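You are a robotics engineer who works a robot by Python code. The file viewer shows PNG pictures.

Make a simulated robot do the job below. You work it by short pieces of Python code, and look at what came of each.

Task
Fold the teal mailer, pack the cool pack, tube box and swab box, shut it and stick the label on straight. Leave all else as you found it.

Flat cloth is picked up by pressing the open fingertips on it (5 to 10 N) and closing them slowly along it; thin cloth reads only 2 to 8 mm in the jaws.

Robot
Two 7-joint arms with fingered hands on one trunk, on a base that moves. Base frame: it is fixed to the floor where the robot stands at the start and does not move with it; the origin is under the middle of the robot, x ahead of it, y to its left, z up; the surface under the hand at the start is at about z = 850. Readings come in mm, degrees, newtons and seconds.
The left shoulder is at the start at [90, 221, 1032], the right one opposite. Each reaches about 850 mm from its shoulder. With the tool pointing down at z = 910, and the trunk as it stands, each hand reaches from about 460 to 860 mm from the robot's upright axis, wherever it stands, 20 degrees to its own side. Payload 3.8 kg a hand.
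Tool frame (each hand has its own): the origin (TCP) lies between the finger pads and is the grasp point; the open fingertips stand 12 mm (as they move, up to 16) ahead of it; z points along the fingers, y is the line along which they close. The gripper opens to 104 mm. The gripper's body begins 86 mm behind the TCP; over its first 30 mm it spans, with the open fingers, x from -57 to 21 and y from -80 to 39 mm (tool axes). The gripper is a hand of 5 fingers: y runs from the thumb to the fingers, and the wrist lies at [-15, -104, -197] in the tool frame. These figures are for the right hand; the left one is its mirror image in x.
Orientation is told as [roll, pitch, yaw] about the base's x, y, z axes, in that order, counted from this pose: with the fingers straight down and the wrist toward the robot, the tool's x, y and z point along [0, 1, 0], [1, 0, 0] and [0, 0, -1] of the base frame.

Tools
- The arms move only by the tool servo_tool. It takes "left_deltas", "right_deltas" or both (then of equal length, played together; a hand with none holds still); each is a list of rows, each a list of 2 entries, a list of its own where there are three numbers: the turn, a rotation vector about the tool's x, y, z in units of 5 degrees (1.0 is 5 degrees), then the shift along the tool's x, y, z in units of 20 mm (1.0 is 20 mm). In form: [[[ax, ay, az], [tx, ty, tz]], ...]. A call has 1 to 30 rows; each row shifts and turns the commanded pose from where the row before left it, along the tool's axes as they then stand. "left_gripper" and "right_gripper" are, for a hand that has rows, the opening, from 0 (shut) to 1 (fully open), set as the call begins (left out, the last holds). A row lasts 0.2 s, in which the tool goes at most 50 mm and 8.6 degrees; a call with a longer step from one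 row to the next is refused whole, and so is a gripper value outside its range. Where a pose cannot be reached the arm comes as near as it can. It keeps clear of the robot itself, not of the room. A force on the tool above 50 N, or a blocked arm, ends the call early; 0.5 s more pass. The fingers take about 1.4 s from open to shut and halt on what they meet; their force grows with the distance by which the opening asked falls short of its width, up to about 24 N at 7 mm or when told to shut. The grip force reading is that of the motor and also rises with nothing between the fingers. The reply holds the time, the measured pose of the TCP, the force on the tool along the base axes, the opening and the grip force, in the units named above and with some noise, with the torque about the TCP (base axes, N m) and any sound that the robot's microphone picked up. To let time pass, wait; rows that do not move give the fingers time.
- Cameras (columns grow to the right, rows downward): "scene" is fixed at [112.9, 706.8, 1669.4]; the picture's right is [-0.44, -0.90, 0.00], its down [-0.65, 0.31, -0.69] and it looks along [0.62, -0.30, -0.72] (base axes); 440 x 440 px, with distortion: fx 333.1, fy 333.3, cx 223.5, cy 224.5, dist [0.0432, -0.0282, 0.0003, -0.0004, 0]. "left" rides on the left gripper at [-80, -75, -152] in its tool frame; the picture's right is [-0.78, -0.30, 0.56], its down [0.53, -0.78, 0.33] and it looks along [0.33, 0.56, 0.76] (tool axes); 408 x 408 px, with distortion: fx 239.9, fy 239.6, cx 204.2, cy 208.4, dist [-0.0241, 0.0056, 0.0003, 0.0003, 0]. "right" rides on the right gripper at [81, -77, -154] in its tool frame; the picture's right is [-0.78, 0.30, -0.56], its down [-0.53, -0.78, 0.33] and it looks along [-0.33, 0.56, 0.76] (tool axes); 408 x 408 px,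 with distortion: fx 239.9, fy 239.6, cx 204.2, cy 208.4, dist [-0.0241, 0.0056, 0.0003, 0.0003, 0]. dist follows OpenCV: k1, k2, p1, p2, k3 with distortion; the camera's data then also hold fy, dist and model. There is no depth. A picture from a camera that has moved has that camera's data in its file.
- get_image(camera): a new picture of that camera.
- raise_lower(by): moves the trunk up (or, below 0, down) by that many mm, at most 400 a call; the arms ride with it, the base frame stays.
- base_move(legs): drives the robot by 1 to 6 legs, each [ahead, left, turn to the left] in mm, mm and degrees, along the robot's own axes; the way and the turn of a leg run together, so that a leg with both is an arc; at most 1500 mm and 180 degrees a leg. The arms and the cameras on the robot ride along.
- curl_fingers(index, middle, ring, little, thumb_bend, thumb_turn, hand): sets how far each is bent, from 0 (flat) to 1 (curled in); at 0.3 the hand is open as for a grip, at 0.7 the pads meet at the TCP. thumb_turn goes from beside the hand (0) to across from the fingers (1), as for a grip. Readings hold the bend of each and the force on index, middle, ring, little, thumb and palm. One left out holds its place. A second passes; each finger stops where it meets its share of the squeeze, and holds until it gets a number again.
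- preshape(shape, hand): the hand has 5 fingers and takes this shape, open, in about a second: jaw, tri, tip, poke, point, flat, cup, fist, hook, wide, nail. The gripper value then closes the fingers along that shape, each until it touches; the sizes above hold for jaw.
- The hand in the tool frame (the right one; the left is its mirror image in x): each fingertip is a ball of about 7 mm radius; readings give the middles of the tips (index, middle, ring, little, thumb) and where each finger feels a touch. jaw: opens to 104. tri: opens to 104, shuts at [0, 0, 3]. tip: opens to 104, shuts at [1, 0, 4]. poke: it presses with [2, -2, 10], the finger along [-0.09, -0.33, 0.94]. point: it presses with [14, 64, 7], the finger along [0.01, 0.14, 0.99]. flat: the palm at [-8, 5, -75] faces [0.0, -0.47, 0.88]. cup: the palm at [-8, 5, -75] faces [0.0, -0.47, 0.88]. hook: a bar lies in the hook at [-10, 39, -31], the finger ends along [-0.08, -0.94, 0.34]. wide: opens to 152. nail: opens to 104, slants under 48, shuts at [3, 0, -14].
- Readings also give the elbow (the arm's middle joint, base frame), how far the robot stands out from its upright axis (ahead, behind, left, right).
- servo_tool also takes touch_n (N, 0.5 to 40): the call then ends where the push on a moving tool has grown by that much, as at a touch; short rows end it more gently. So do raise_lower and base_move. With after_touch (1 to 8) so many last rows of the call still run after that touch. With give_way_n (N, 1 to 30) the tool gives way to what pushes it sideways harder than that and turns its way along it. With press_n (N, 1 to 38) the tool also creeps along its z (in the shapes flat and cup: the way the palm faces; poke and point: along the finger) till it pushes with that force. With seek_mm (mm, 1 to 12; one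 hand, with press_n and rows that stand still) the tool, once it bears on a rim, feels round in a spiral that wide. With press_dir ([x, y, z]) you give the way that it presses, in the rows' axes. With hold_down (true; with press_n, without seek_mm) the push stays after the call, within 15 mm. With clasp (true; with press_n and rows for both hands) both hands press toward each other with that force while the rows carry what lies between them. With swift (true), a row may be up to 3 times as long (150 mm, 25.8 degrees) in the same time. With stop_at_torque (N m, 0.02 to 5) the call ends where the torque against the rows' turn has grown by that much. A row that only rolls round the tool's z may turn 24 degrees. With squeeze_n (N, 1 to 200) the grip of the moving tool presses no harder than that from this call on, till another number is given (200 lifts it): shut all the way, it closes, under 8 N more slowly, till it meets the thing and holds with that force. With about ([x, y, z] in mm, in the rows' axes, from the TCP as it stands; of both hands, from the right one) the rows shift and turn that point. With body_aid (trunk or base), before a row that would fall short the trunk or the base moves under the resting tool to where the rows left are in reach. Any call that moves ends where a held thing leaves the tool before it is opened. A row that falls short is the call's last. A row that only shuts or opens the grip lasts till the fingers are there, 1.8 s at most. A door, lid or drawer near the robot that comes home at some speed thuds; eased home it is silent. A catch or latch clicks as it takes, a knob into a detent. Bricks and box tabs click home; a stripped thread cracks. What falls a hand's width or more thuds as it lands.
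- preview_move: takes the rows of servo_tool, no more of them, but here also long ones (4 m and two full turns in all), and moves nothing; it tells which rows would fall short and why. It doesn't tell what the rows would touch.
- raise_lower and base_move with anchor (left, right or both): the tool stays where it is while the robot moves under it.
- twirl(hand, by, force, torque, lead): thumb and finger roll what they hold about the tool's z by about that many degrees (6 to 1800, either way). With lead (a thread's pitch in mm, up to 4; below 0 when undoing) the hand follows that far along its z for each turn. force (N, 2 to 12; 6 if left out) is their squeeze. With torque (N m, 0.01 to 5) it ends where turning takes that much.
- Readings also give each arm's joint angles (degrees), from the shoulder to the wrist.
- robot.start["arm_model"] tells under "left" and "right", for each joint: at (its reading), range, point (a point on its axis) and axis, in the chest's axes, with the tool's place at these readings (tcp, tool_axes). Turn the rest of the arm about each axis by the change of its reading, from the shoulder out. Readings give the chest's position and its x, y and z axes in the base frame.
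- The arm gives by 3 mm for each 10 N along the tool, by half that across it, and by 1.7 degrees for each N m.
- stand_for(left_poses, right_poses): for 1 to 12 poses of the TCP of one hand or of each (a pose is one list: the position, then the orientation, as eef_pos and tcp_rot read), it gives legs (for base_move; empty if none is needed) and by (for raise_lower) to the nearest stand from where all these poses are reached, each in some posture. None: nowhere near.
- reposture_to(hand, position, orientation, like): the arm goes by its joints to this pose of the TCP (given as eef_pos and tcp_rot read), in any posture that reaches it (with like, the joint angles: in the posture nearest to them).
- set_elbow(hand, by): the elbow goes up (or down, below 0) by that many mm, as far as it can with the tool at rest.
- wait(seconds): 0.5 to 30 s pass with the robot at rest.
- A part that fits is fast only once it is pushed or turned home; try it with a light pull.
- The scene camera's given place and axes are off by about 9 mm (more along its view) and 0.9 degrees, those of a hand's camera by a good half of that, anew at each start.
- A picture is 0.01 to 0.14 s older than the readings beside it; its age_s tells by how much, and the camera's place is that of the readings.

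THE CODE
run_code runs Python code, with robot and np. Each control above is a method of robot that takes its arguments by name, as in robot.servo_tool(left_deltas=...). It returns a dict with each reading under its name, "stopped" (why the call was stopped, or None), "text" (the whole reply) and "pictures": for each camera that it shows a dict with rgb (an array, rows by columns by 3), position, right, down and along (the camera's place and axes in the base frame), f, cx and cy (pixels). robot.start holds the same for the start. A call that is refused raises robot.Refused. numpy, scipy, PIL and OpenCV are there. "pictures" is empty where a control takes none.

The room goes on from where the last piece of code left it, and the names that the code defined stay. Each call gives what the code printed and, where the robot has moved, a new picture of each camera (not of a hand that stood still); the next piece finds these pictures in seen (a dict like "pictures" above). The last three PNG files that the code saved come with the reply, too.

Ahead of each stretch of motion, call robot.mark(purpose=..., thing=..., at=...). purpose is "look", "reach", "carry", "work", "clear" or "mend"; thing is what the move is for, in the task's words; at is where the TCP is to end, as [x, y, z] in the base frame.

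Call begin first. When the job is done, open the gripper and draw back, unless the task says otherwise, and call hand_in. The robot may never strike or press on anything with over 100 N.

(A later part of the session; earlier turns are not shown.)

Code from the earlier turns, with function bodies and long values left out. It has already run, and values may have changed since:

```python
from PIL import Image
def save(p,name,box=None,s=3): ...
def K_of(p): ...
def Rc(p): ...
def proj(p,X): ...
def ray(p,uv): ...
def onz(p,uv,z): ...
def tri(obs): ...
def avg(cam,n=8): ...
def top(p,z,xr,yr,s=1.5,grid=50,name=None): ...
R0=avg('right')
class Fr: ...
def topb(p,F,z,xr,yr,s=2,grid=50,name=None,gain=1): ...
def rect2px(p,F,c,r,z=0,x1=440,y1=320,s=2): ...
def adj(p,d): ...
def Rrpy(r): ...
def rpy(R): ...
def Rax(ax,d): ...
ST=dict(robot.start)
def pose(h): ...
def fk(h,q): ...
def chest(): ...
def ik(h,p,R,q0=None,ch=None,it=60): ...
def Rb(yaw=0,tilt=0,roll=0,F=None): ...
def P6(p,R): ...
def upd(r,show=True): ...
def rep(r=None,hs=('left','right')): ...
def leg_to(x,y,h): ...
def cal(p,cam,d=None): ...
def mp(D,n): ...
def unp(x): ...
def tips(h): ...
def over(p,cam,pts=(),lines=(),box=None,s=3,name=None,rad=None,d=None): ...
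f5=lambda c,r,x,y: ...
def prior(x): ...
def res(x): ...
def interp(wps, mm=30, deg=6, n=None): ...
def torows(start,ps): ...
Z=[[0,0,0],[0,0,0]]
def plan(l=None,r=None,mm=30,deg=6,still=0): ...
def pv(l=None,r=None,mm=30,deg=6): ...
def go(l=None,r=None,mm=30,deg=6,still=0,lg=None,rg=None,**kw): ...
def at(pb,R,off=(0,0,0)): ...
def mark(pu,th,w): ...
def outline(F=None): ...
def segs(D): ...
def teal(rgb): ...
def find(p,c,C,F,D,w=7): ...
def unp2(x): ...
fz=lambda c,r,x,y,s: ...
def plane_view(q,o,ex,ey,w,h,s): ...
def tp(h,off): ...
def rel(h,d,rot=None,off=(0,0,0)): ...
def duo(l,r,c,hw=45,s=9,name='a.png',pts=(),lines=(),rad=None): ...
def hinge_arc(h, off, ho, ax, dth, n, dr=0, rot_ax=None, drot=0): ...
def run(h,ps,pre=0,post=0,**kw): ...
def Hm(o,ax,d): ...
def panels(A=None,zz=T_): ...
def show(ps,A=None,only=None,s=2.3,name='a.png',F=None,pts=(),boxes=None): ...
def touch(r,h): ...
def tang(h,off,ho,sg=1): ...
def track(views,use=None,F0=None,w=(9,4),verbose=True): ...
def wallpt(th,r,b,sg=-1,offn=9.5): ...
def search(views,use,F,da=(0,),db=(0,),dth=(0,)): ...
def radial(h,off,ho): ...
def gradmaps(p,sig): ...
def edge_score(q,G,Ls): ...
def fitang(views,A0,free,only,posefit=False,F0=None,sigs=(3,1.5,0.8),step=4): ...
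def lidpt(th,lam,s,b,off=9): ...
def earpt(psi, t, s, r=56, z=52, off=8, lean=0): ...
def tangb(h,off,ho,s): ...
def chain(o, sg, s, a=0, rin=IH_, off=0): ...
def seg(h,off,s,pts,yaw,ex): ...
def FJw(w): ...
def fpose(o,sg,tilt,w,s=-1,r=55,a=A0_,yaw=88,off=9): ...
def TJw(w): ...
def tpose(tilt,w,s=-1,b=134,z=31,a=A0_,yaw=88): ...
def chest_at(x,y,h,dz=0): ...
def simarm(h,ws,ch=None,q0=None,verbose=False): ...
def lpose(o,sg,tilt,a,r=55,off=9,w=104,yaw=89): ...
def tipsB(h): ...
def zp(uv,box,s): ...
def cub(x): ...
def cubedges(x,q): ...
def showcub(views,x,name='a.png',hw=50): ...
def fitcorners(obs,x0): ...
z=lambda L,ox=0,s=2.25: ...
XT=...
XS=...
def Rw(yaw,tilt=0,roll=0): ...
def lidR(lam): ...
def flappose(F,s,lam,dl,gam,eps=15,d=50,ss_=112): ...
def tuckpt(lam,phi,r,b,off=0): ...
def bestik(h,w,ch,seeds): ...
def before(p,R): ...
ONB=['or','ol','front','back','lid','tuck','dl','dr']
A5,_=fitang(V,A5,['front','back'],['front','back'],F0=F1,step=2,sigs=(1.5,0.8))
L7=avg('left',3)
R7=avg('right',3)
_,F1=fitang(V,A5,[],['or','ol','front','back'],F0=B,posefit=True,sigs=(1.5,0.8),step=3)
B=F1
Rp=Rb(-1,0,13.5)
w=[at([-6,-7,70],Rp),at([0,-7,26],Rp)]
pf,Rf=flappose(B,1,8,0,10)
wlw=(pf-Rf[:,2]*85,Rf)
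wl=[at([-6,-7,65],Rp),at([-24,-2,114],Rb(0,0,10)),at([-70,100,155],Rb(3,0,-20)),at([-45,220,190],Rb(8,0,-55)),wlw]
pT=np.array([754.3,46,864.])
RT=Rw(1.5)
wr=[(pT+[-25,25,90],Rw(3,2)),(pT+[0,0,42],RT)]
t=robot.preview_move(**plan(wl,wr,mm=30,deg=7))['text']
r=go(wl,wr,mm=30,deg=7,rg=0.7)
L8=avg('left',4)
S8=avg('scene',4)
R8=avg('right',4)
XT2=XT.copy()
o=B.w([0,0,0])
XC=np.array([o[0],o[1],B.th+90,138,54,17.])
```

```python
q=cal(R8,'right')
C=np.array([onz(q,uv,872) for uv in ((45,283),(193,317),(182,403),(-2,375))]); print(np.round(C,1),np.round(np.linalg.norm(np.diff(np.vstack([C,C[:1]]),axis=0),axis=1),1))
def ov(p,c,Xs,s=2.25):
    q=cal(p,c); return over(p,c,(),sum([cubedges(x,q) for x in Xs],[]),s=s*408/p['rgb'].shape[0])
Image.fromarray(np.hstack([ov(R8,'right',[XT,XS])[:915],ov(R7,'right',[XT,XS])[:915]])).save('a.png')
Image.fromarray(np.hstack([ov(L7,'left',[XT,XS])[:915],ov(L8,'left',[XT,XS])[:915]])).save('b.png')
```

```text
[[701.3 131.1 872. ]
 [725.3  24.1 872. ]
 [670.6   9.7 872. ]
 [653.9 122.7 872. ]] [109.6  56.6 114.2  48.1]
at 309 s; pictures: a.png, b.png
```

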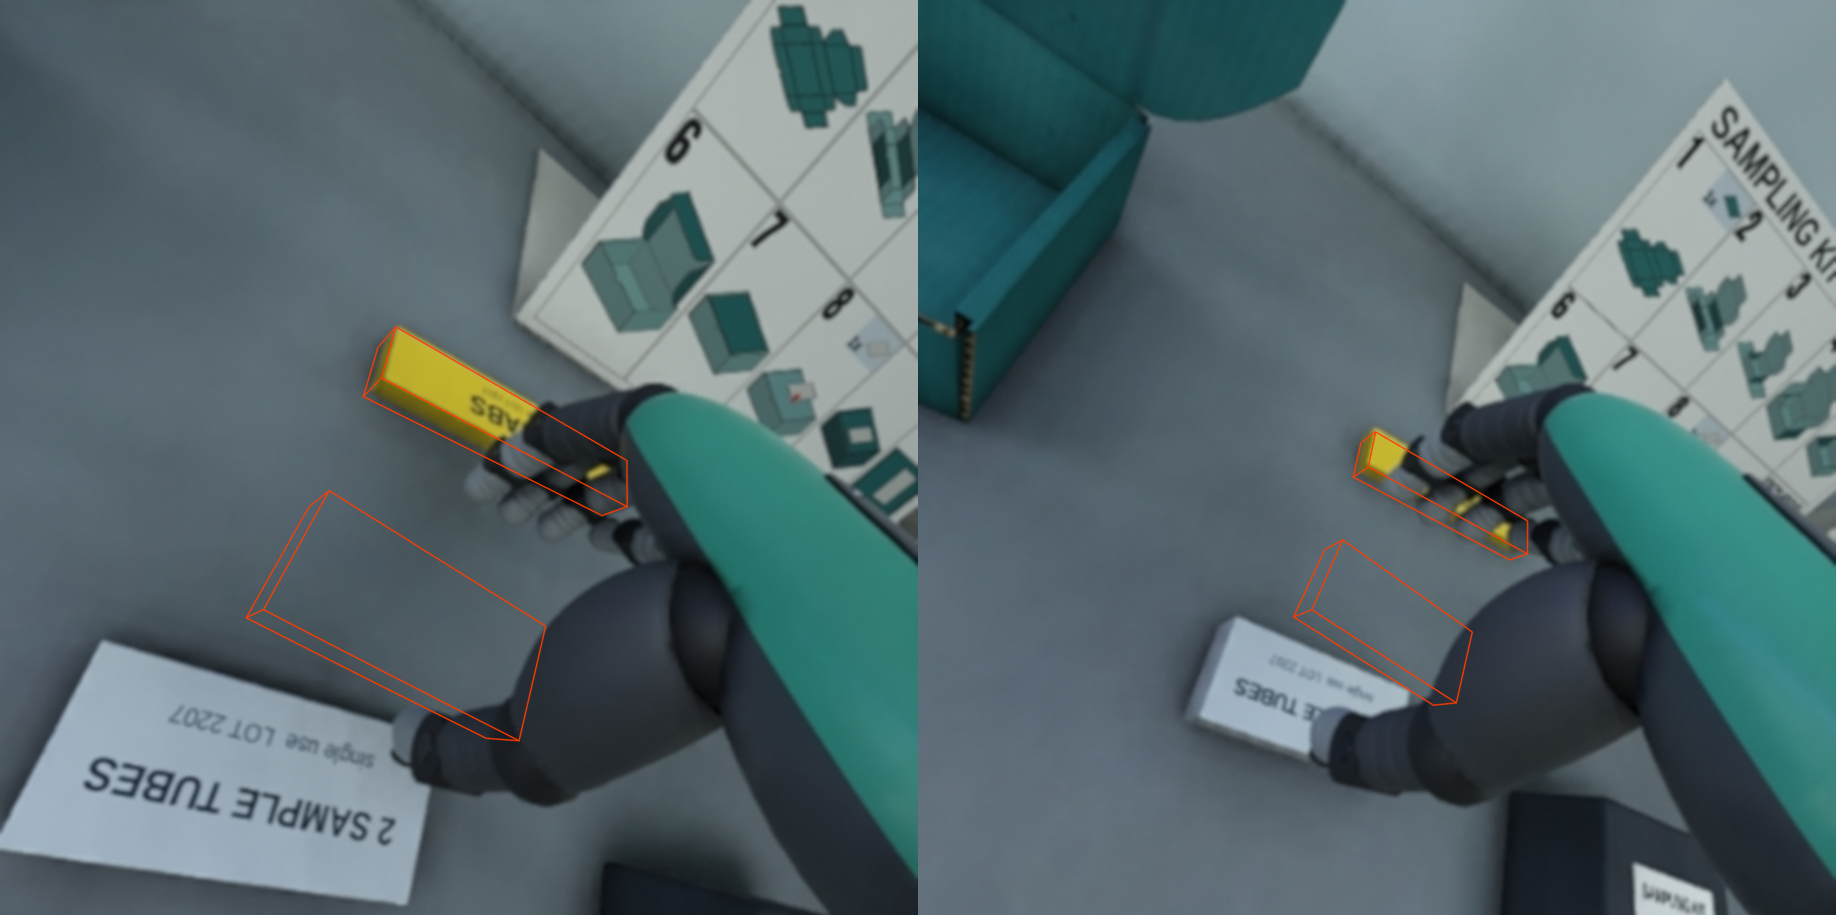

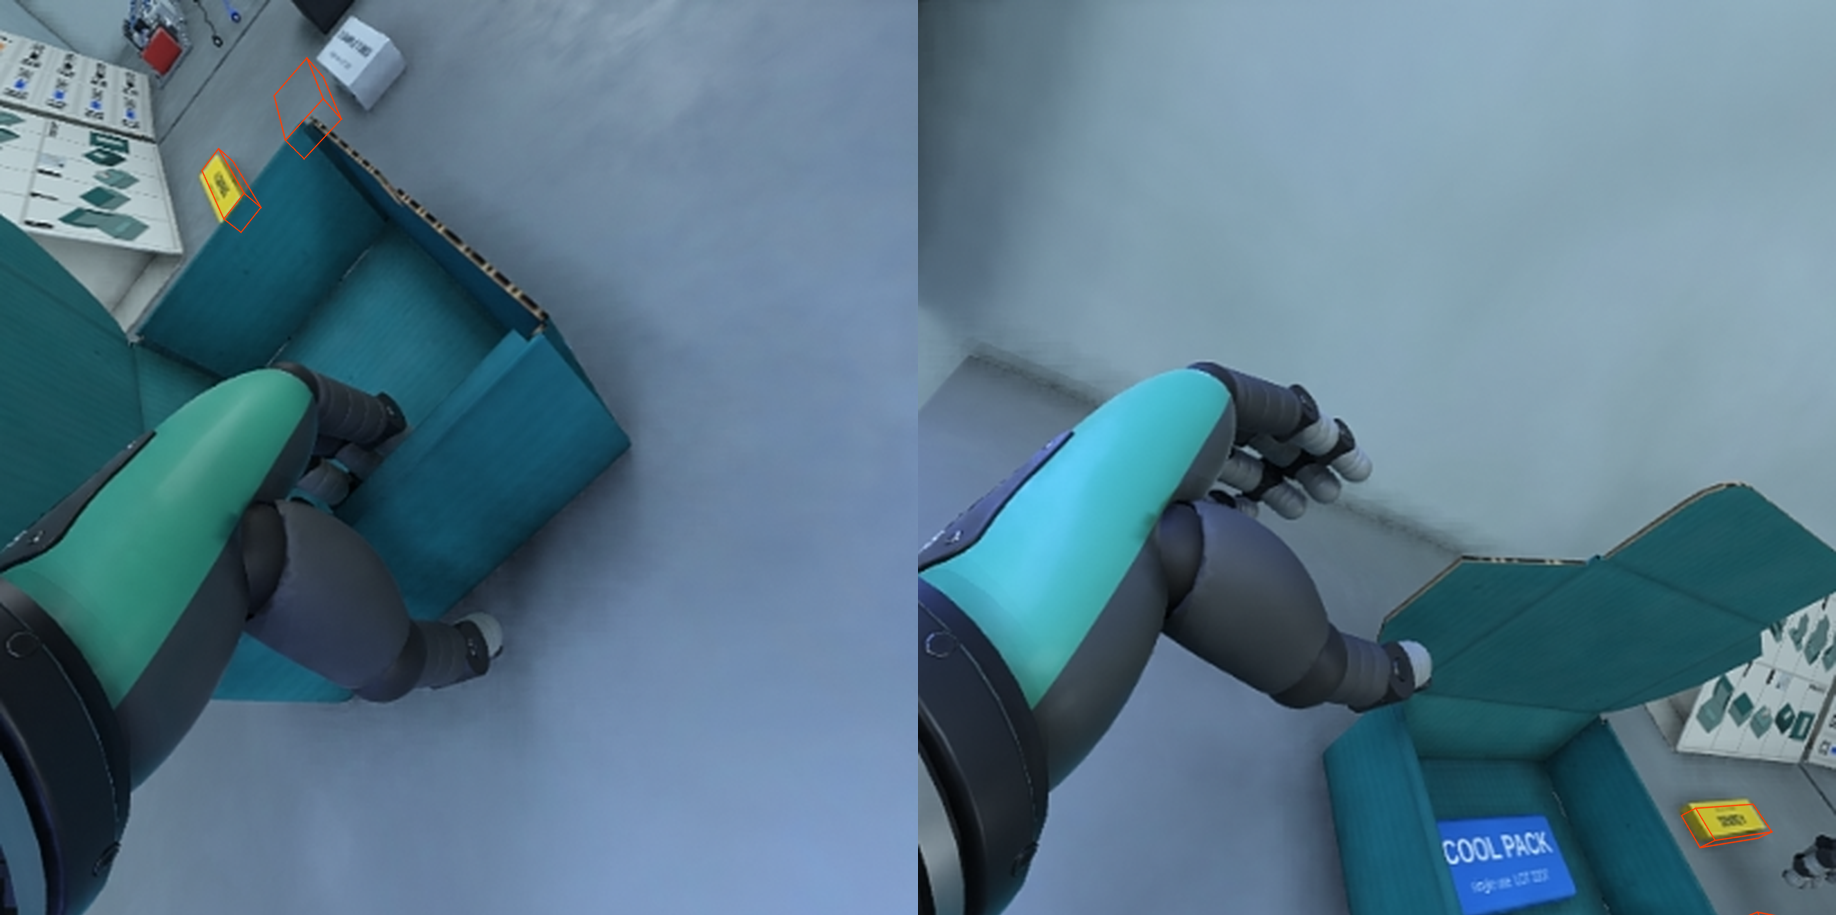

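```python
XT=np.array([686,70.6,98.8,113,48.5,22])
print('disp FL now',np.round(onz(cal(R7,'right'),zp((1607-918,800),(0,0),2.25),930.4),1),'lab FL',np.round(onz(cal(R7,'right'),zp((1634-918,864),(0,0),2.25),931),1))
print('card corner now',np.round(onz(cal(R8,'right'),zp((514,319),(0,0),2.25),857),1),'then',np.round(onz(cal(R0,'right'),zp((371,213),(0,0),2.25),857),1))
RT=Rw(8.8); pT=np.array([686,70.6,864.])+Rax('z',8.8)@[0,5,0]
mark('reach','tube box',(pT,None))
r=go(None,[(pT+[12,-4,36],Rw(7)),(pT+[0,0,22],RT),(pT+[0,0,0.5],RT)],mm=18)
r=upd(robot.servo_tool(right_deltas=[Z]*3,right_gripper=0.0,squeeze_n=10)); print(touch(r,'right'),np.round(tips('right'),1).tolist())
```

```text
disp FL now [705.9 -84.5 930.4] lab FL [ 683.9 -109.4  931. ]
card corner now [947.5  52.4 857. ] then [947.1  53.9 857. ]
  | right joints allow a turn about the tool's z of: [130.0, -10.0]
l t311.1 B [ 50.6 246.8 207.7] rpy [-76.7  -7.9  10.2] F [ 0.5 -0.  -0.6] w 67.1 ff [0.0, 0.0, 0.1, 0.0, 0.0, 0.0] elb z 1010.5
r t311.1 B [-162.4 -321.2   15. ] rpy [ 0.1 -0.1 -3.9] F [0.4 0.6 0. ] w 71.6 ff [0.1, 0.0, 0.1, 0.0, 0.1, 0.0] elb z 1262.5
  err right [1.4 0.8 0.5] 0.2
  | left_mean force: [-0.13, 0.04, -0.11]
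  | right_mean force: [0.06, -0.05, 0.06]
  | right joints allow a turn about the tool's z of: [130.0, -10.0]
l t313.1 B [ 50.6 247.  207.7] rpy [-76.7  -7.9  10.2] F [ 0.7 -0.2 -0.3] w 67.1 ff [0.0, 0.0, 0.1, 0.1, 0.0, 0.1] elb z 1010.5
r t313.1 B [-162.2 -321.2   15.5] rpy [-0.  -0.1 -3.9] F [-0.1 -0.5  1. ] w 42.6 ff [5.3, 2.6, 1.1, 0.0, 8.9, 0.0] elb z 1262.5
['right_touch: [[6.4, 23.3, 3.0], [-11.1, 22.9, 4.6], [-27.0, 21.6, -0.1], -, [0.2, -23.6, 3.8]]'] [[713.4, 86.5, 861.6], [715.9, 69.7, 861.2], [719.0, 53.5, 865.5], [735.6, 40.7, 877.7], [656.9, 72.7, 862.5]]
at 313 s; pictures: scene, right
```

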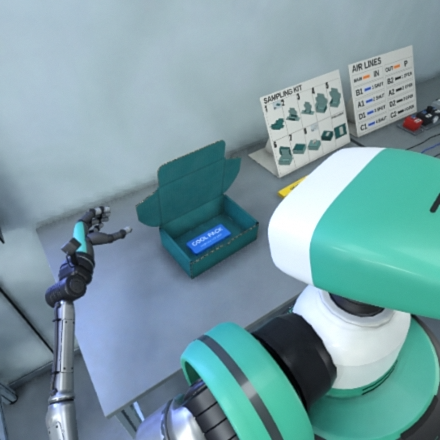

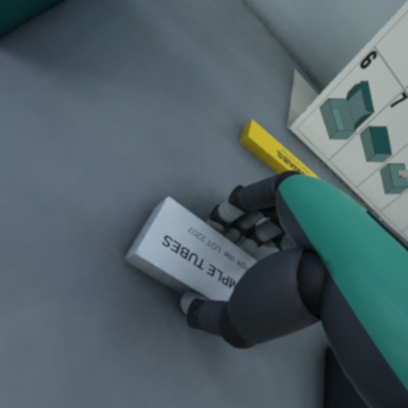

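```python
w=[rel('right',[0,0,25]),at([-140,-285,90],Rb(-2,0)),at([-85,-170,122],Rb(0,0)),at([-30,-10,118],Rb(0,0)),at([-8,4,85],Rb(0,0)),at([0,5,44],Rb(0,0))]
t=robot.preview_move(**plan(None,w,mm=28,deg=7))['text']; print(t); simarm('right',w,verbose=True)
if 'every row' in t:
    mark('carry','tube box',at([0,5,32],Rb(0)))
    r=go(None,w,mm=28,deg=7); print(touch(r,'right'),ST['right_joint angles'])
    L8=avg('left',3); S8=avg('scene',3); R8=avg('right',3)
    showcub([(R8,'right'),(L8,'left')],XC,'b.png',hw=100)
```

```text
every row is in reach
right fingertips at the last pose, as now bent (base frame): [[798.0, 442.0, 890.0], [802.0, 425.0, 890.0], [805.0, 410.0, 894.0], [824.0, 397.0, 906.0], [743.0, 424.0, 891.0]]
[ 26. 114. -50. 129.  53. -25.  57.] 0.0 elb [-526. -400.  429.] wr [-268. -329.  238.]
[ 23. 115. -36. 132.  66. -32.  51.] 0.2 elb [-520. -397.  439.] wr [-245. -297.  287.]
[ 32.  65. -21. 130.  50. -82.  43.] 0.0 elb [-428. -389.  219.] wr [-189. -185.  319.]
[ 54.  32. -46. 116.  30. -98.  50.] 0.0 elb [-300. -269.  168.] wr [-134.  -25.  315.]
[ 53.  29. -49. 110.  27. -92.  50.] 0.0 elb [-297. -255.  160.] wr [-112.  -11.  282.]
[ 50.  29. -51. 106.  24. -86.  50.] 0.0 elb [-306. -253.  148.] wr [-104.  -10.  241.]
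  | right joints allow a turn about the tool's z of: [50.0, -170.0]
l t317.1 B [ 50.5 247.1 207.7] rpy [-76.7  -7.9  10.2] F [-0.   0.8 -0.8] w 67.1 ff [0.0, 0.1, 0.0, 0.1, 0.0, 0.0] elb z 1012.5
r t317.1 B [ 0.2  3.9 43.3] rpy [ 0.3  0.1 -0.3] F [-0.3  1.1 -0.4] w 42.8 ff [4.4, 2.7, 2.2, 0.1, 9.2, 0.0] elb z 1000.0
  err right [ 0.2 -1.1 -0.7] 0.5
['right_touch: [[5.7, 23.1, 4.2], [-10.0, 23.2, 4.1], [-26.8, 23.7, -0.1], -, [-0.7, -24.7, 3.1]]'] [50.4, 29.3, -51.9, 106.3, 24.4, -86.0, 51.4]
at 317 s; pictures: scene, right, b.png
```

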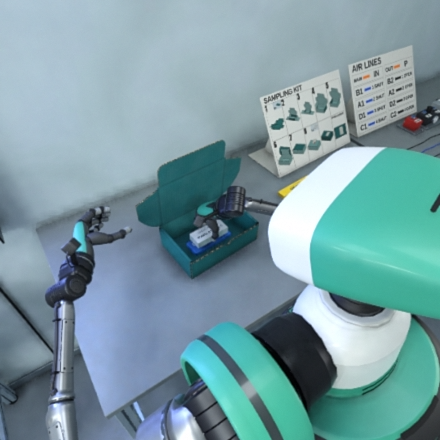

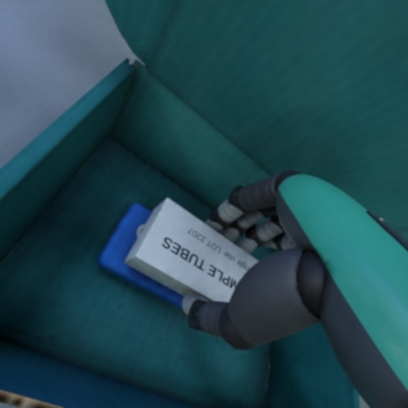

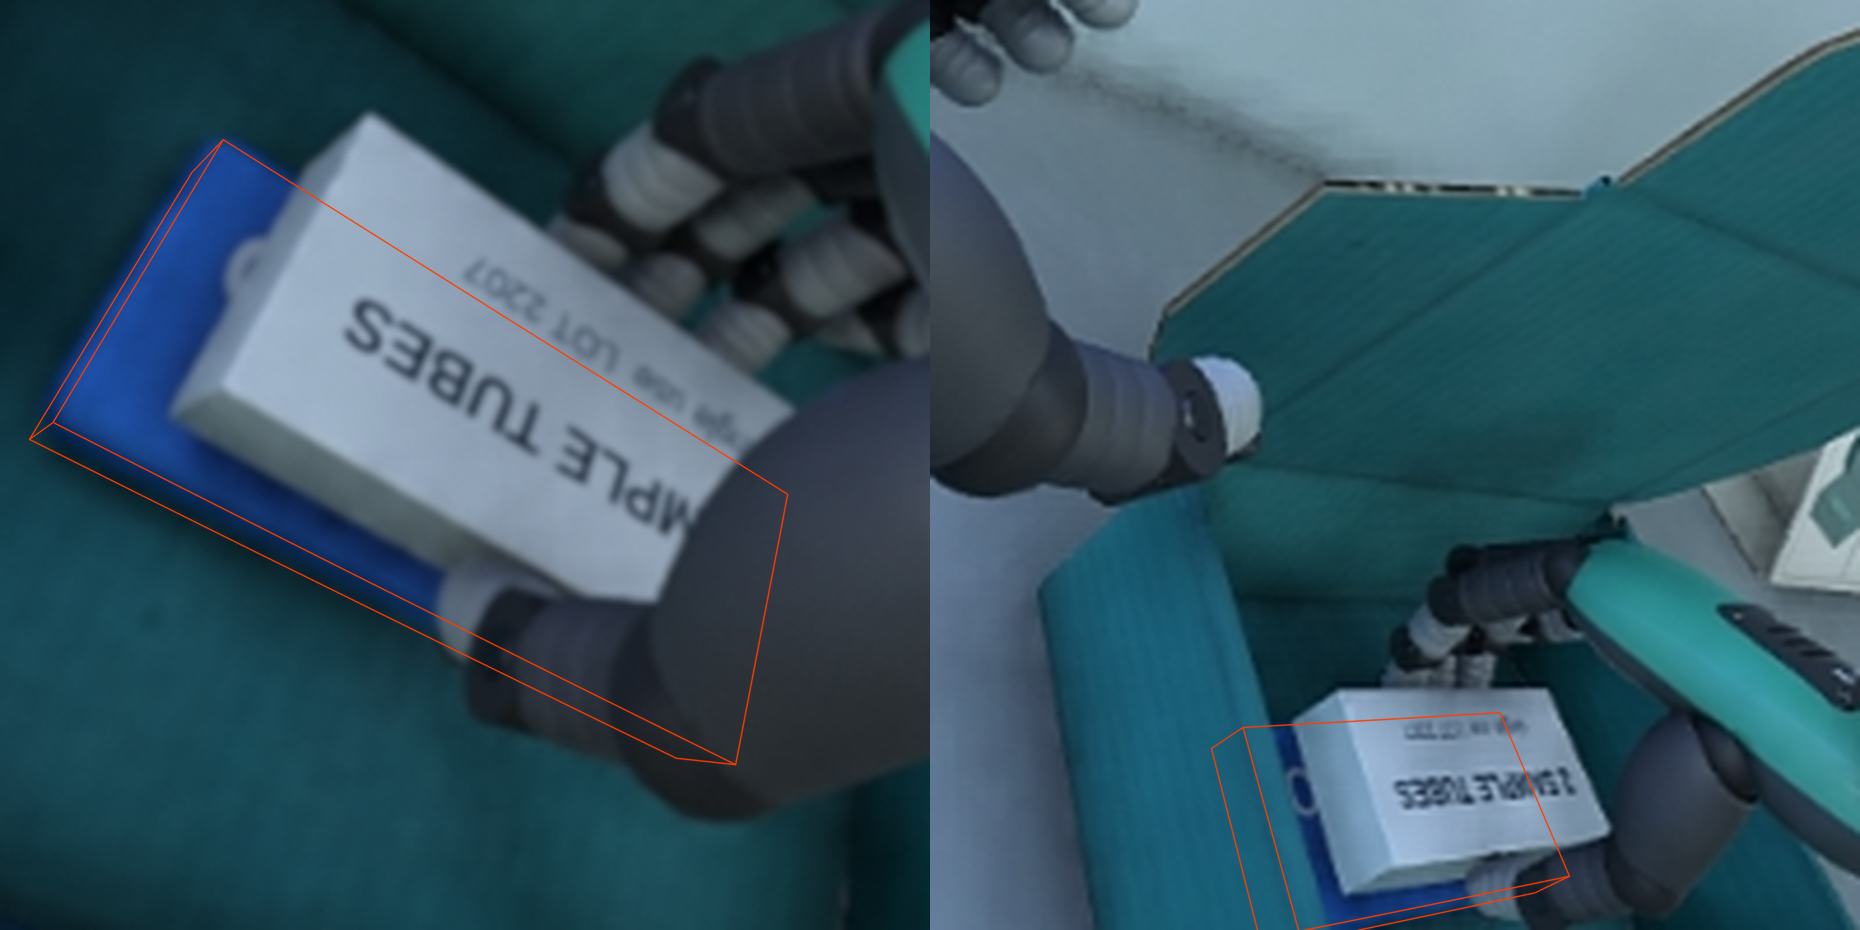

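```python
r=go(None,[at([0.5,5,26],Rb(0,0))],mm=2.5,touch_n=3); print(touch(r,'right'))
ztube=B.l(pose('right')[0])[2]
mark('clear','tube box',at([-25,0,115],Rb(0)))
r=upd(robot.servo_tool(right_deltas=[Z]*2,right_gripper=0.56),False)
RS=Rw(12.7); pS=np.array([870.6,28.9,863.5])+Rax('z',12.7)@[0,5,0]
w=[rel('right',[0,0,30]),at([-20,0,108],Rb(0)),at([-40,-150,115],Rb(0)),at([-15,-320,90],Rb(0)),(pS+[-3,0,38],RS)]
t=robot.preview_move(**plan(None,w,mm=30,deg=7))['text']; print(t)
if 'every row' in t:
    mark('reach','swab box',(pS,None))
    r=go(None,w,mm=30,deg=7); print(ST['right_joint angles'])
    L8=avg('left',3); S8=avg('scene',3); R8=avg('right',3)
    showcub([(R8,'right')],XS,'a.png',hw=110); showcub([(S8,'scene'),(L8,'left')],XC,'b.png',hw=70)
```

```text
STOPPED: stopped in row 6 (right hand): the force on the tool changed by as much as was asked; the commanded pose now lies on the row's line, as far along as the tool got
  | right joints allow a turn about the tool's z of: [50.0, -160.0]
  | stopped in row 6 (right hand): the force on the tool changed by as much as was asked; the commanded pose now lies on the row's line, as far along as the tool got
l t318.9 B [ 50.6 247.1 207.5] rpy [-76.7  -7.9  10.2] F [ 1.1 -0.1  0.5] w 67.1 ff [0.0, 0.0, 0.1, 0.0, 0.0, 0.0] elb z 1010.5
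r t318.9 B [-0.5  4.7 35.3] rpy [ 0.2 -0.1 -0. ] F [-0.  -0.5 -0.9] w 43.6 ff [4.5, 2.8, 2.2, 0.0, 9.3, 0.0] elb z 1001.0
  err right [-1.  -0.3  9.3] 0.2
['right_touch: [[5.9, 22.9, 3.4], [-9.8, 23.1, 3.8], [-26.9, 22.2, 0.2], -, [-1.4, -25.3, 2.6]]']
every row is in reach
right fingertips at the last pose, as now bent (base frame): [[901.0, 48.0, 898.0], [905.0, 31.0, 898.0], [908.0, 16.0, 902.0], [916.0, 2.0, 914.0], [831.0, 26.0, 899.0]]
  | right joints allow a turn about the tool's z of: [140.0, -70.0]
l t324.6 B [ 50.5 247.3 207.7] rpy [-76.7  -7.9  10.2] F [-0.3 -0.  -0.7] w 67.1 ff [0.0, 0.1, 0.0, 0.0, 0.0, 0.1] elb z 1014.5
r t324.6 B [   5.1 -401.3   53.3] rpy [-0.2  0.2  0.2] F [-1.  -0.2  0. ] w 57.5 ff [0.1, 0.1, 0.0, 0.1, 0.0, 0.0] elb z 1077.1
  err right [1.5 1.6 1.8] 0.4
[33.7, 66.1, -21.1, 83.8, 67.8, -58.8, 0.3]
at 325 s; pictures: scene, right, a.png, b.png
```

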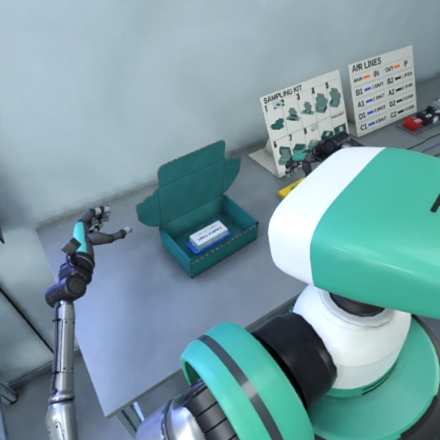

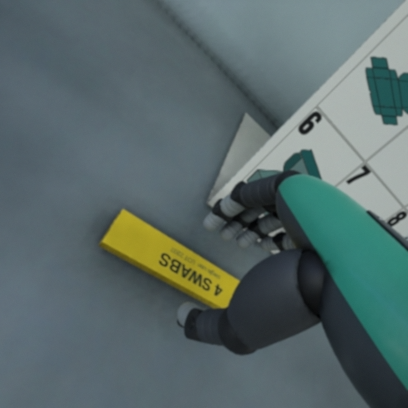

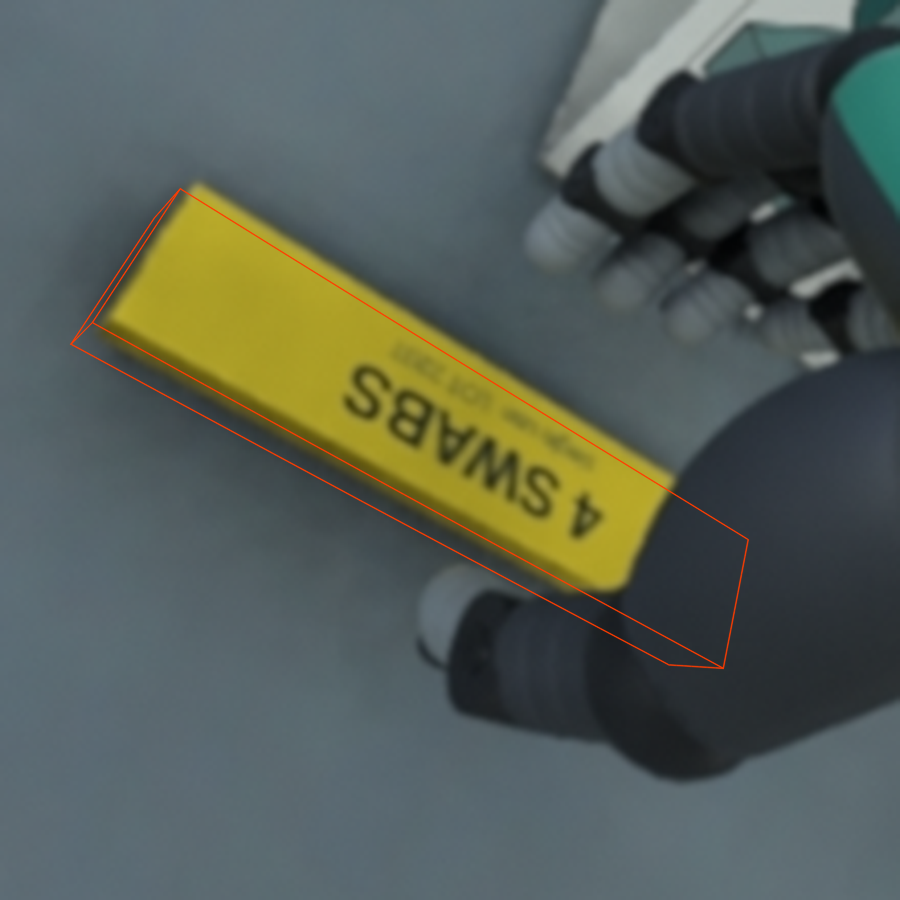

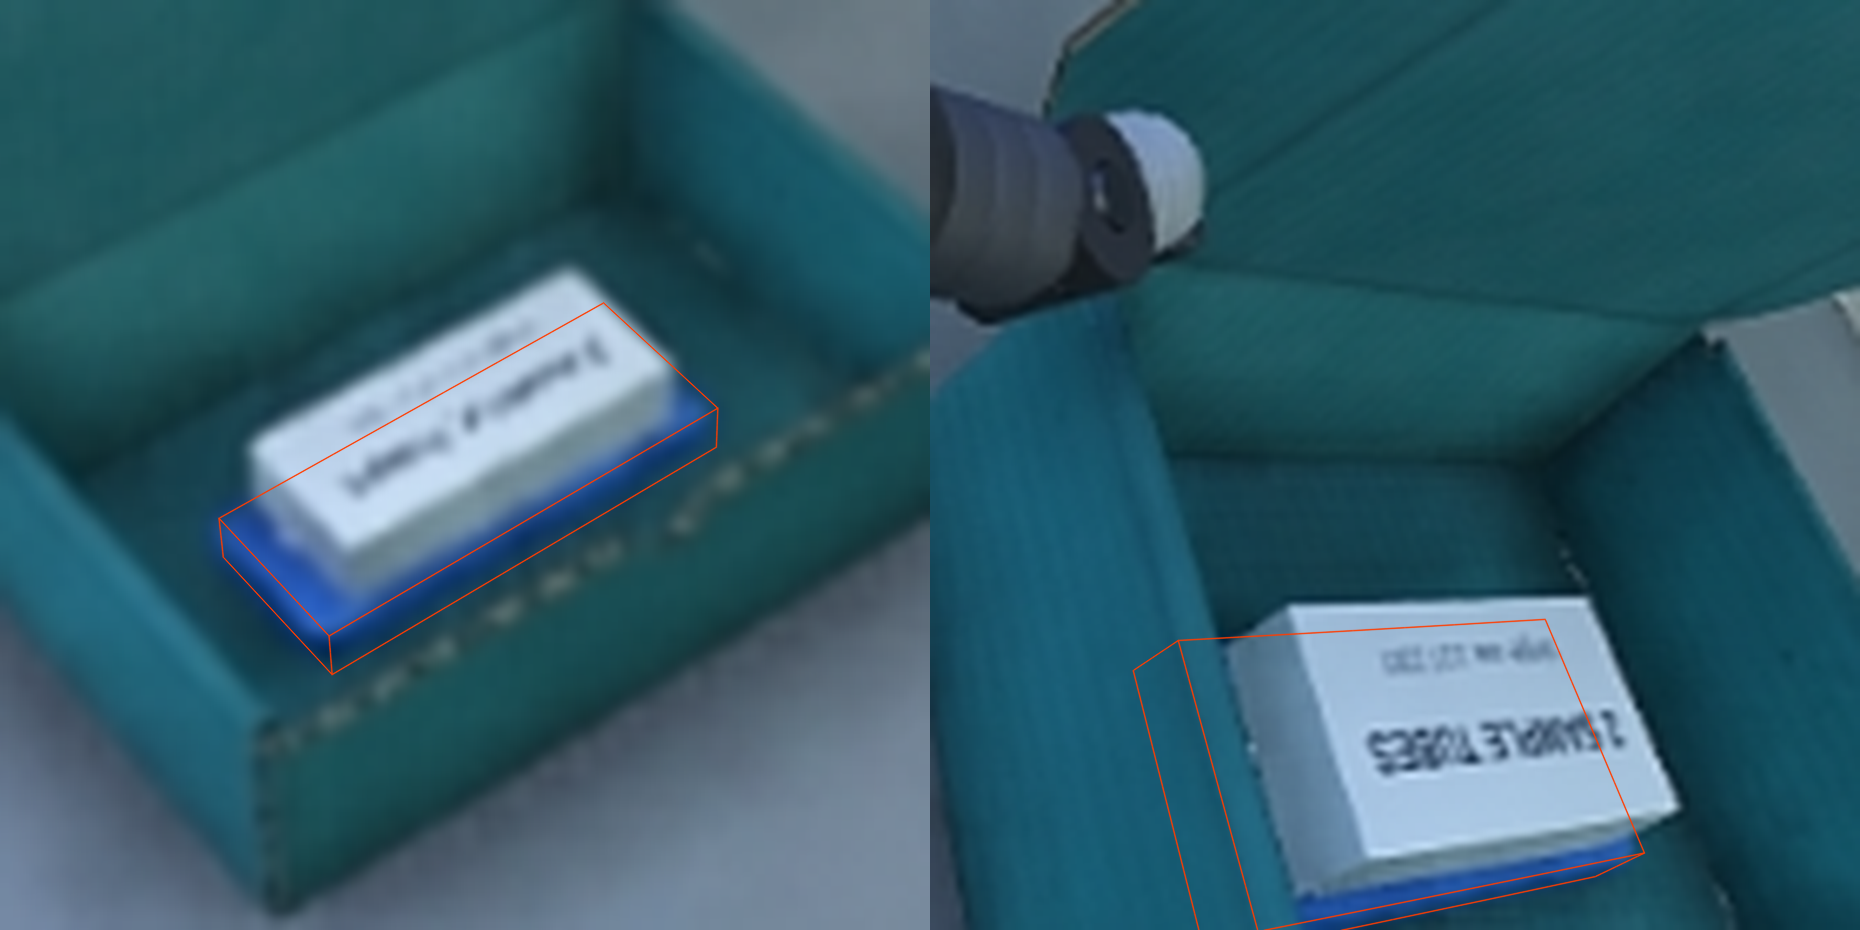

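```python
pS=np.array([870.6,28.9,863.5])+Rax('z',12.7)@[3,4,0]
r=go(None,[(pS+[0,0,6],RS)],mm=16,rg=0.5)
r=go(None,[(pS+[0,0,-6],RS)],mm=2.5,touch_n=3); print(touch(r,'right'),ST['right_eef_pos'])
r=upd(robot.servo_tool(right_deltas=torows(pose('right'),[rel('right',[0,0,0.7])])+[Z]*3,right_gripper=0.0,squeeze_n=9)); print(touch(r,'right'),np.round(tips('right'),1).tolist())
```

```text
| right joints allow a turn about the tool's z of: [130.0, -60.0]
l t325.6 B [ 50.8 246.9 207.6] rpy [-76.7  -7.9  10.2] F [-0.3  0.2 -0.2] w 67.1 ff [0.0, 0.0, 0.0, 0.1, 0.1, 0.0] elb z 1014.5
r t325.6 B [  10.8 -404.5   18.1] rpy [-0.1  0.  -0.4] F [0.5 0.3 0.7] w 51.6 ff [0.1, 0.0, 0.0, 0.1, 0.0, 0.0] elb z 1067.5
  err right [ 1.2  0.2 -1.4] 0.3
STOPPED: stopped in row 5 (right hand): the force on the tool changed by as much as was asked; the commanded pose now lies on the row's line, as far along as the tool got
  | right joints allow a turn about the tool's z of: [130.0, -60.0]
  | stopped in row 5 (right hand): the force on the tool changed by as much as was asked; the commanded pose now lies on the row's line, as far along as the tool got
l t327.2 B [ 50.5 247.  207.6] rpy [-76.8  -7.9  10.2] F [-0.2 -0.7  0.2] w 67.1 ff [0.0, 0.0, 0.0, 0.1, 0.0, 0.0] elb z 1014.5
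r t327.2 B [   9.6 -406.7   12.2] rpy [-0.2  0.  -0. ] F [0.  0.6 2. ] w 51.5 ff [0.5, 0.8, 0.1, 0.0, 0.0, 0.1] elb z 1065.1
  err right [ 0.  -2.   4.7] 0.2
['right_touch: [[10.6, 34.5, 12.0], [-6.8, 32.5, 12.6], -, -, -]'] [873.1, 31.5, 862.2]
  | left_mean force: [-0.14, -0.34, 0.45]
  | right_mean force: [-0.43, 0.17, 0.22]
  | right joints allow a turn about the tool's z of: [140.0, -60.0]
l t329.1 B [ 50.6 247.  207.6] rpy [-76.7  -7.9  10.2] F [ 0.5 -1.5 -0.5] w 67.1 ff [0.0, 0.1, 0.1, 0.0, 0.0, 0.1] elb z 1014.5
r t329.1 B [   8.3 -404.8   13.9] rpy [-0.1  0.1 -0. ] F [-0.4  0.1 -0.4] w 27.7 ff [4.8, 1.6, 1.5, 0.0, 8.1, 0.0] elb z 1065.1
['right_touch: [[5.7, 13.8, 4.4], [-11.0, 13.2, 3.2], [-26.8, 11.1, 0.9], -, [0.4, -18.2, 3.2]]'] [[888.8, 42.4, 859.3], [890.8, 26.2, 861.4], [894.0, 9.9, 864.2], [896.4, -4.9, 875.6], [847.4, 28.6, 860.9]]
at 329 s; pictures: scene, right
```

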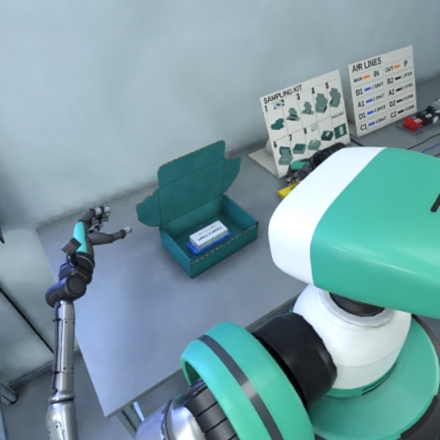

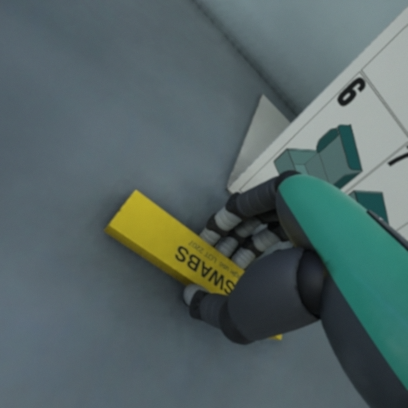

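```python
w=[rel('right',[-2,0,25]),at([-15,-345,95],Rb(0,0)),at([-35,-220,118],Rb(0,0)),at([-28,-40,118],Rb(0,0)),at([-8,4,100],Rb(0,0)),at([3,5,66],Rb(0,0))]
t=robot.preview_move(**plan(None,w,mm=28,deg=7))['text']; print(t)
if 'every row' in t:
    mark('carry','swab box',at([3,5,56],Rb(0)))
    r=go(None,w,mm=28,deg=7); print(touch(r,'right'),ST['right_joint angles'])
    r=go(None,[at([3,5,50],Rb(0,0))],mm=2,touch_n=3); print(touch(r,'right'))
    L8=avg('left',3); S8=avg('scene',3); R8=avg('right',3)
    showcub([(R8,'right'),(L8,'left')],XC,'b.png',hw=110)
```

```text
every row is in reach
right fingertips at the last pose, as now bent (base frame): [[793.0, 440.0, 911.0], [796.0, 423.0, 912.0], [799.0, 407.0, 915.0], [801.0, 392.0, 927.0], [752.0, 426.0, 912.0]]
  | right joints allow a turn about the tool's z of: [140.0, -160.0]
l t333.5 B [ 50.6 247.2 207.7] rpy [-76.7  -7.9  10.2] F [0.  0.  0.4] w 67.1 ff [0.1, 0.0, 0.0, 0.0, 0.1, 0.0] elb z 1014.5
r t333.5 B [ 4.1  2.9 65.8] rpy [ 0.1 -0.2 -0. ] F [ 1.1  0.  -0.8] w 26.7 ff [4.4, 1.9, 1.5, 0.1, 7.7, 0.0] elb z 1008.8
  err right [ 1.1 -2.1 -0.2] 0.2
['right_touch: [[5.8, 12.5, 4.7], [-11.5, 12.9, 3.1], [-27.0, 11.4, -0.1], -, [-1.1, -18.0, 2.6]]'] [51.9, 28.7, -50.1, 106.8, 25.6, -88.4, 49.6]
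STOPPED: stopped in row 8 (right hand): the force on the tool changed by as much as was asked; the commanded pose now lies on the row's line, as far along as the tool got
  | right joints allow a turn about the tool's z of: [140.0, -160.0]
  | stopped in row 8 (right hand): the force on the tool changed by as much as was asked; the commanded pose now lies on the row's line, as far along as the tool got
l t335.5 B [ 50.4 247.  207.7] rpy [-76.8  -7.9  10.2] F [-0.8 -0.4 -0.4] w 67.1 ff [0.1, 0.0, 0.0, 0.1, 0.0, 0.0] elb z 1014.5
r t335.5 B [ 2.6  4.5 55. ] rpy [ 0.1 -0.2  0.1] F [0.3 0.  2. ] w 26.8 ff [5.0, 1.8, 1.2, 0.0, 7.9, 0.0] elb z 1002.8
  err right [-0.4 -0.5  5. ] 0.2
['right_touch: [[6.2, 13.5, 4.5], [-10.8, 13.3, 2.9], [-27.4, 12.0, 0.2], -, [-0.2, -18.2, 2.9]]']
at 335 s; pictures: scene, right, b.png
```

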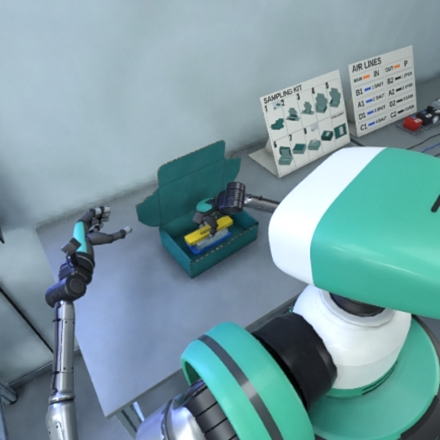

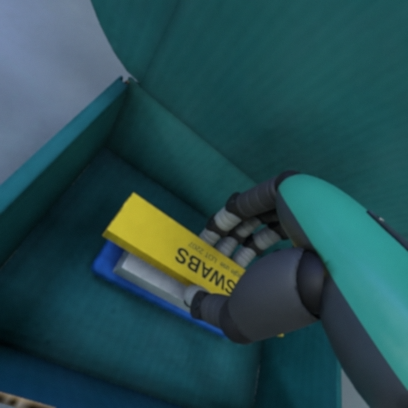

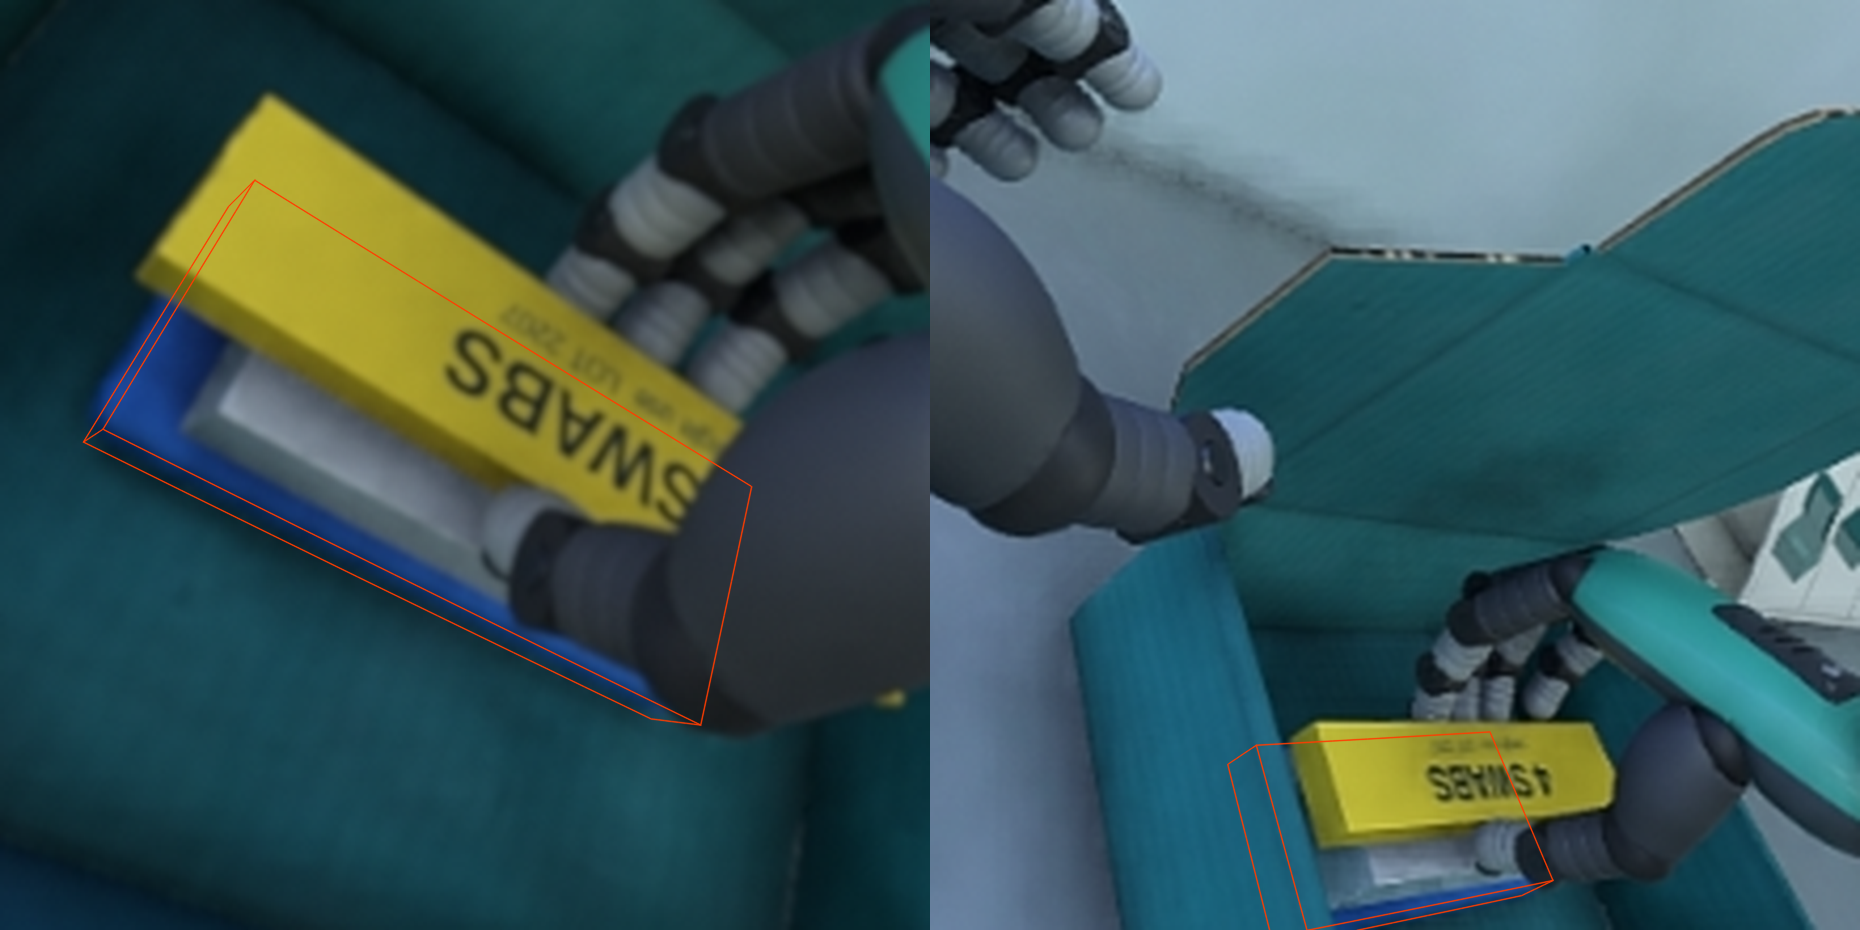

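```python
R8=avg('right',14); L8=avg('left',10)
def enh(a,g=3.0): return np.clip(a.astype(float)*g,0,255).astype(np.uint8)
a=over(R8,'right',box=(0,130,130,290),s=5.6); b=over(R8,'right',box=(215,330,300,408),s=11.5)
Image.fromarray(np.hstack([enh(a)[:895],enh(b)[:895]])).save('a.png')
```

```text
at 335 s; pictures: a.png
```

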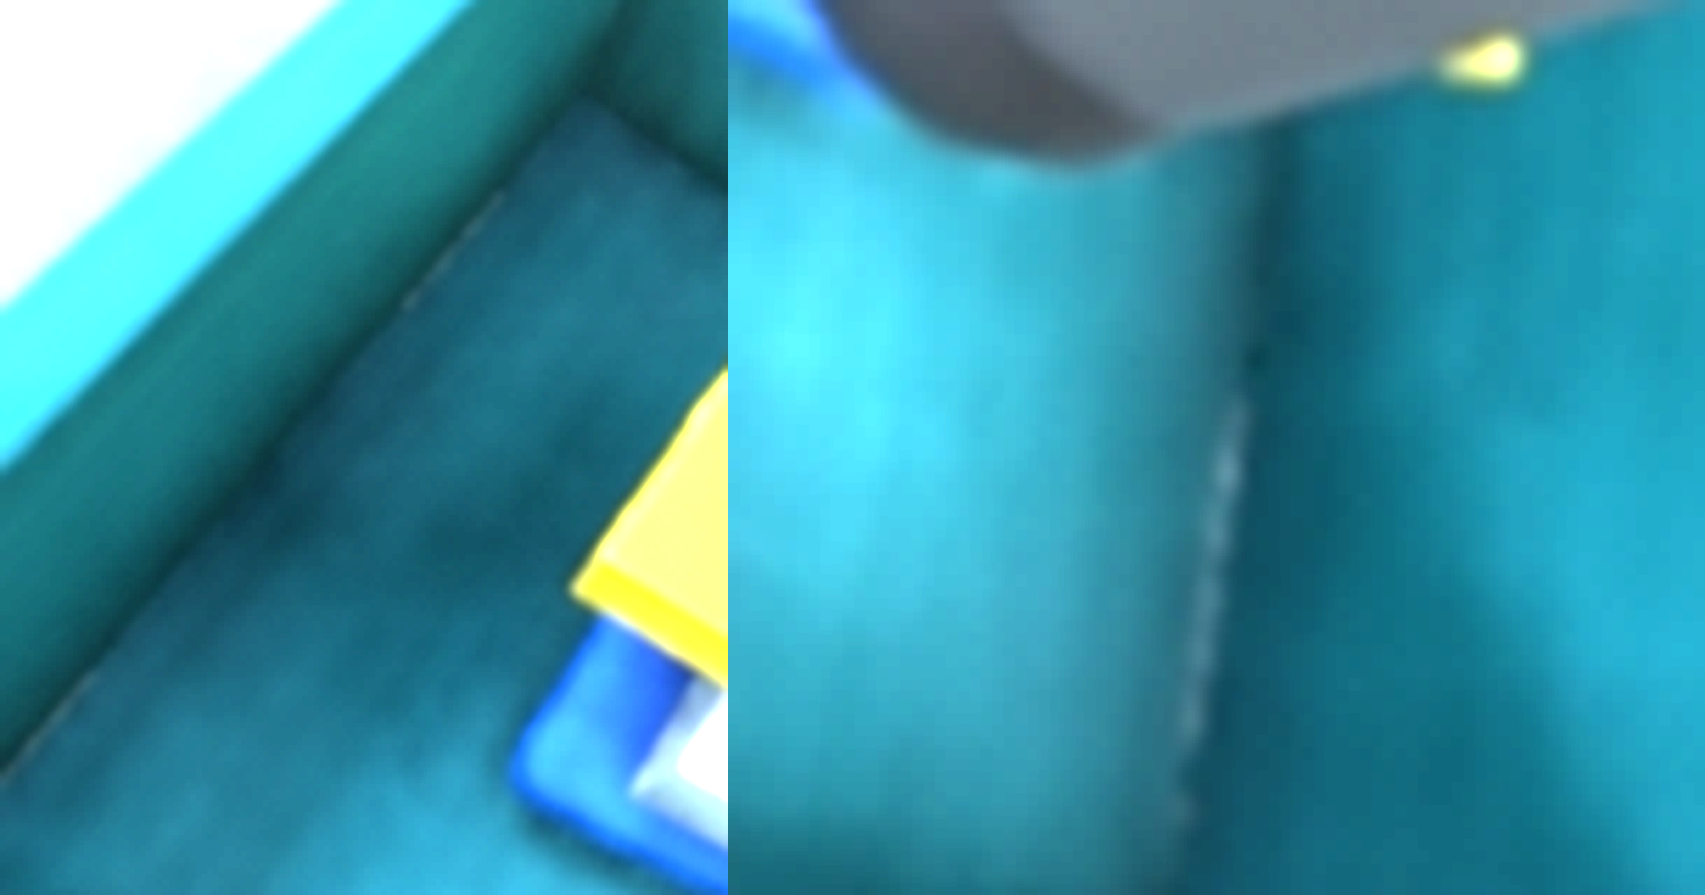

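```python
mark('clear','swab box',at([-20,0,115],Rb(0)))
r=upd(robot.servo_tool(right_deltas=[Z]*2,right_gripper=0.42),False)
pf,Rf=flappose(B,-1,8,0,10); wrw=(pf-Rf[:,2]*85,Rf)
wr=[rel('right',[0,0,25]),at([-18,0,114],Rb(0,0,0)),at([-60,-100,155],Rb(-3,0,25)),at([-35,-220,190],Rb(-8,0,55)),wrw]
t=robot.preview_move(**plan(None,wr,mm=30,deg=7))['text']; print(t)
if 'every row' in t:
    mark('reach','teal mailer',(pf,None))
    r=go(None,wr,mm=30,deg=7); print(ST['right_joint angles'],np.round(ST['right_elbow']))
    L8=avg('left',4); S8=avg('scene',6); R8=avg('right',4); V=[(S8,'scene'),(L8,'left'),(R8,'right')]
    _,F1=fitang(V,A5,[],['or','ol','front','back'],F0=B,posefit=True,sigs=(1.5,0.8),step=3)
    A6,_=fitang(V,dict(A5,lid=12,dl=0,dr=0),['back','lid','dl','dr','tuck'],['back','lid','tuck','dl','dr'],F0=F1,step=4)
    show([(L8,'left'),(R8,'right')],A6,F=F1,name='b.png',only=ONB); show([(S8,'scene')],A6,F=F1,name='a.png',boxes=[(110,130,310,330)],only=ONB)
```

```text
every row is in reach
right fingertips at the last pose, as now bent (base frame): [[906.0, 206.0, 1069.0], [909.0, 202.0, 1052.0], [911.0, 195.0, 1037.0], [915.0, 180.0, 1027.0], [849.0, 201.0, 1055.0]]
  | right joints allow a turn about the tool's z of: [120.0, -60.0]
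l t340.2 B [ 50.2 247.1 207.9] rpy [-76.8  -7.9  10.2] F [ 0.2  0.3 -0.6] w 67.1 ff [0.0, 0.0, 0.0, 0.1, 0.0, 0.0] elb z 1014.5
r t340.2 B [  51.3 -244.2  212.4] rpy [ 76.4  -7.6 -10.2] F [-0.4  0.5  0.5] w 43.4 ff [0.0, 0.0, 0.0, 0.0, 0.0, 0.0] elb z 980.1
  err right [-0.9  0.7  3.7] 0.3
[31.2, 35.3, 11.3, 79.8, 99.2, -65.0, 13.8] [469.  45. 980.]
{} [-1.6  0.7  0. ] -0.14
{'back': 89.2, 'lid': 4.8, 'dl': 1.1, 'dr': -0.8, 'tuck': 5.7} [0. 0. 0.] 0.0
at 340 s; pictures: scene, right, b.png, a.png
```

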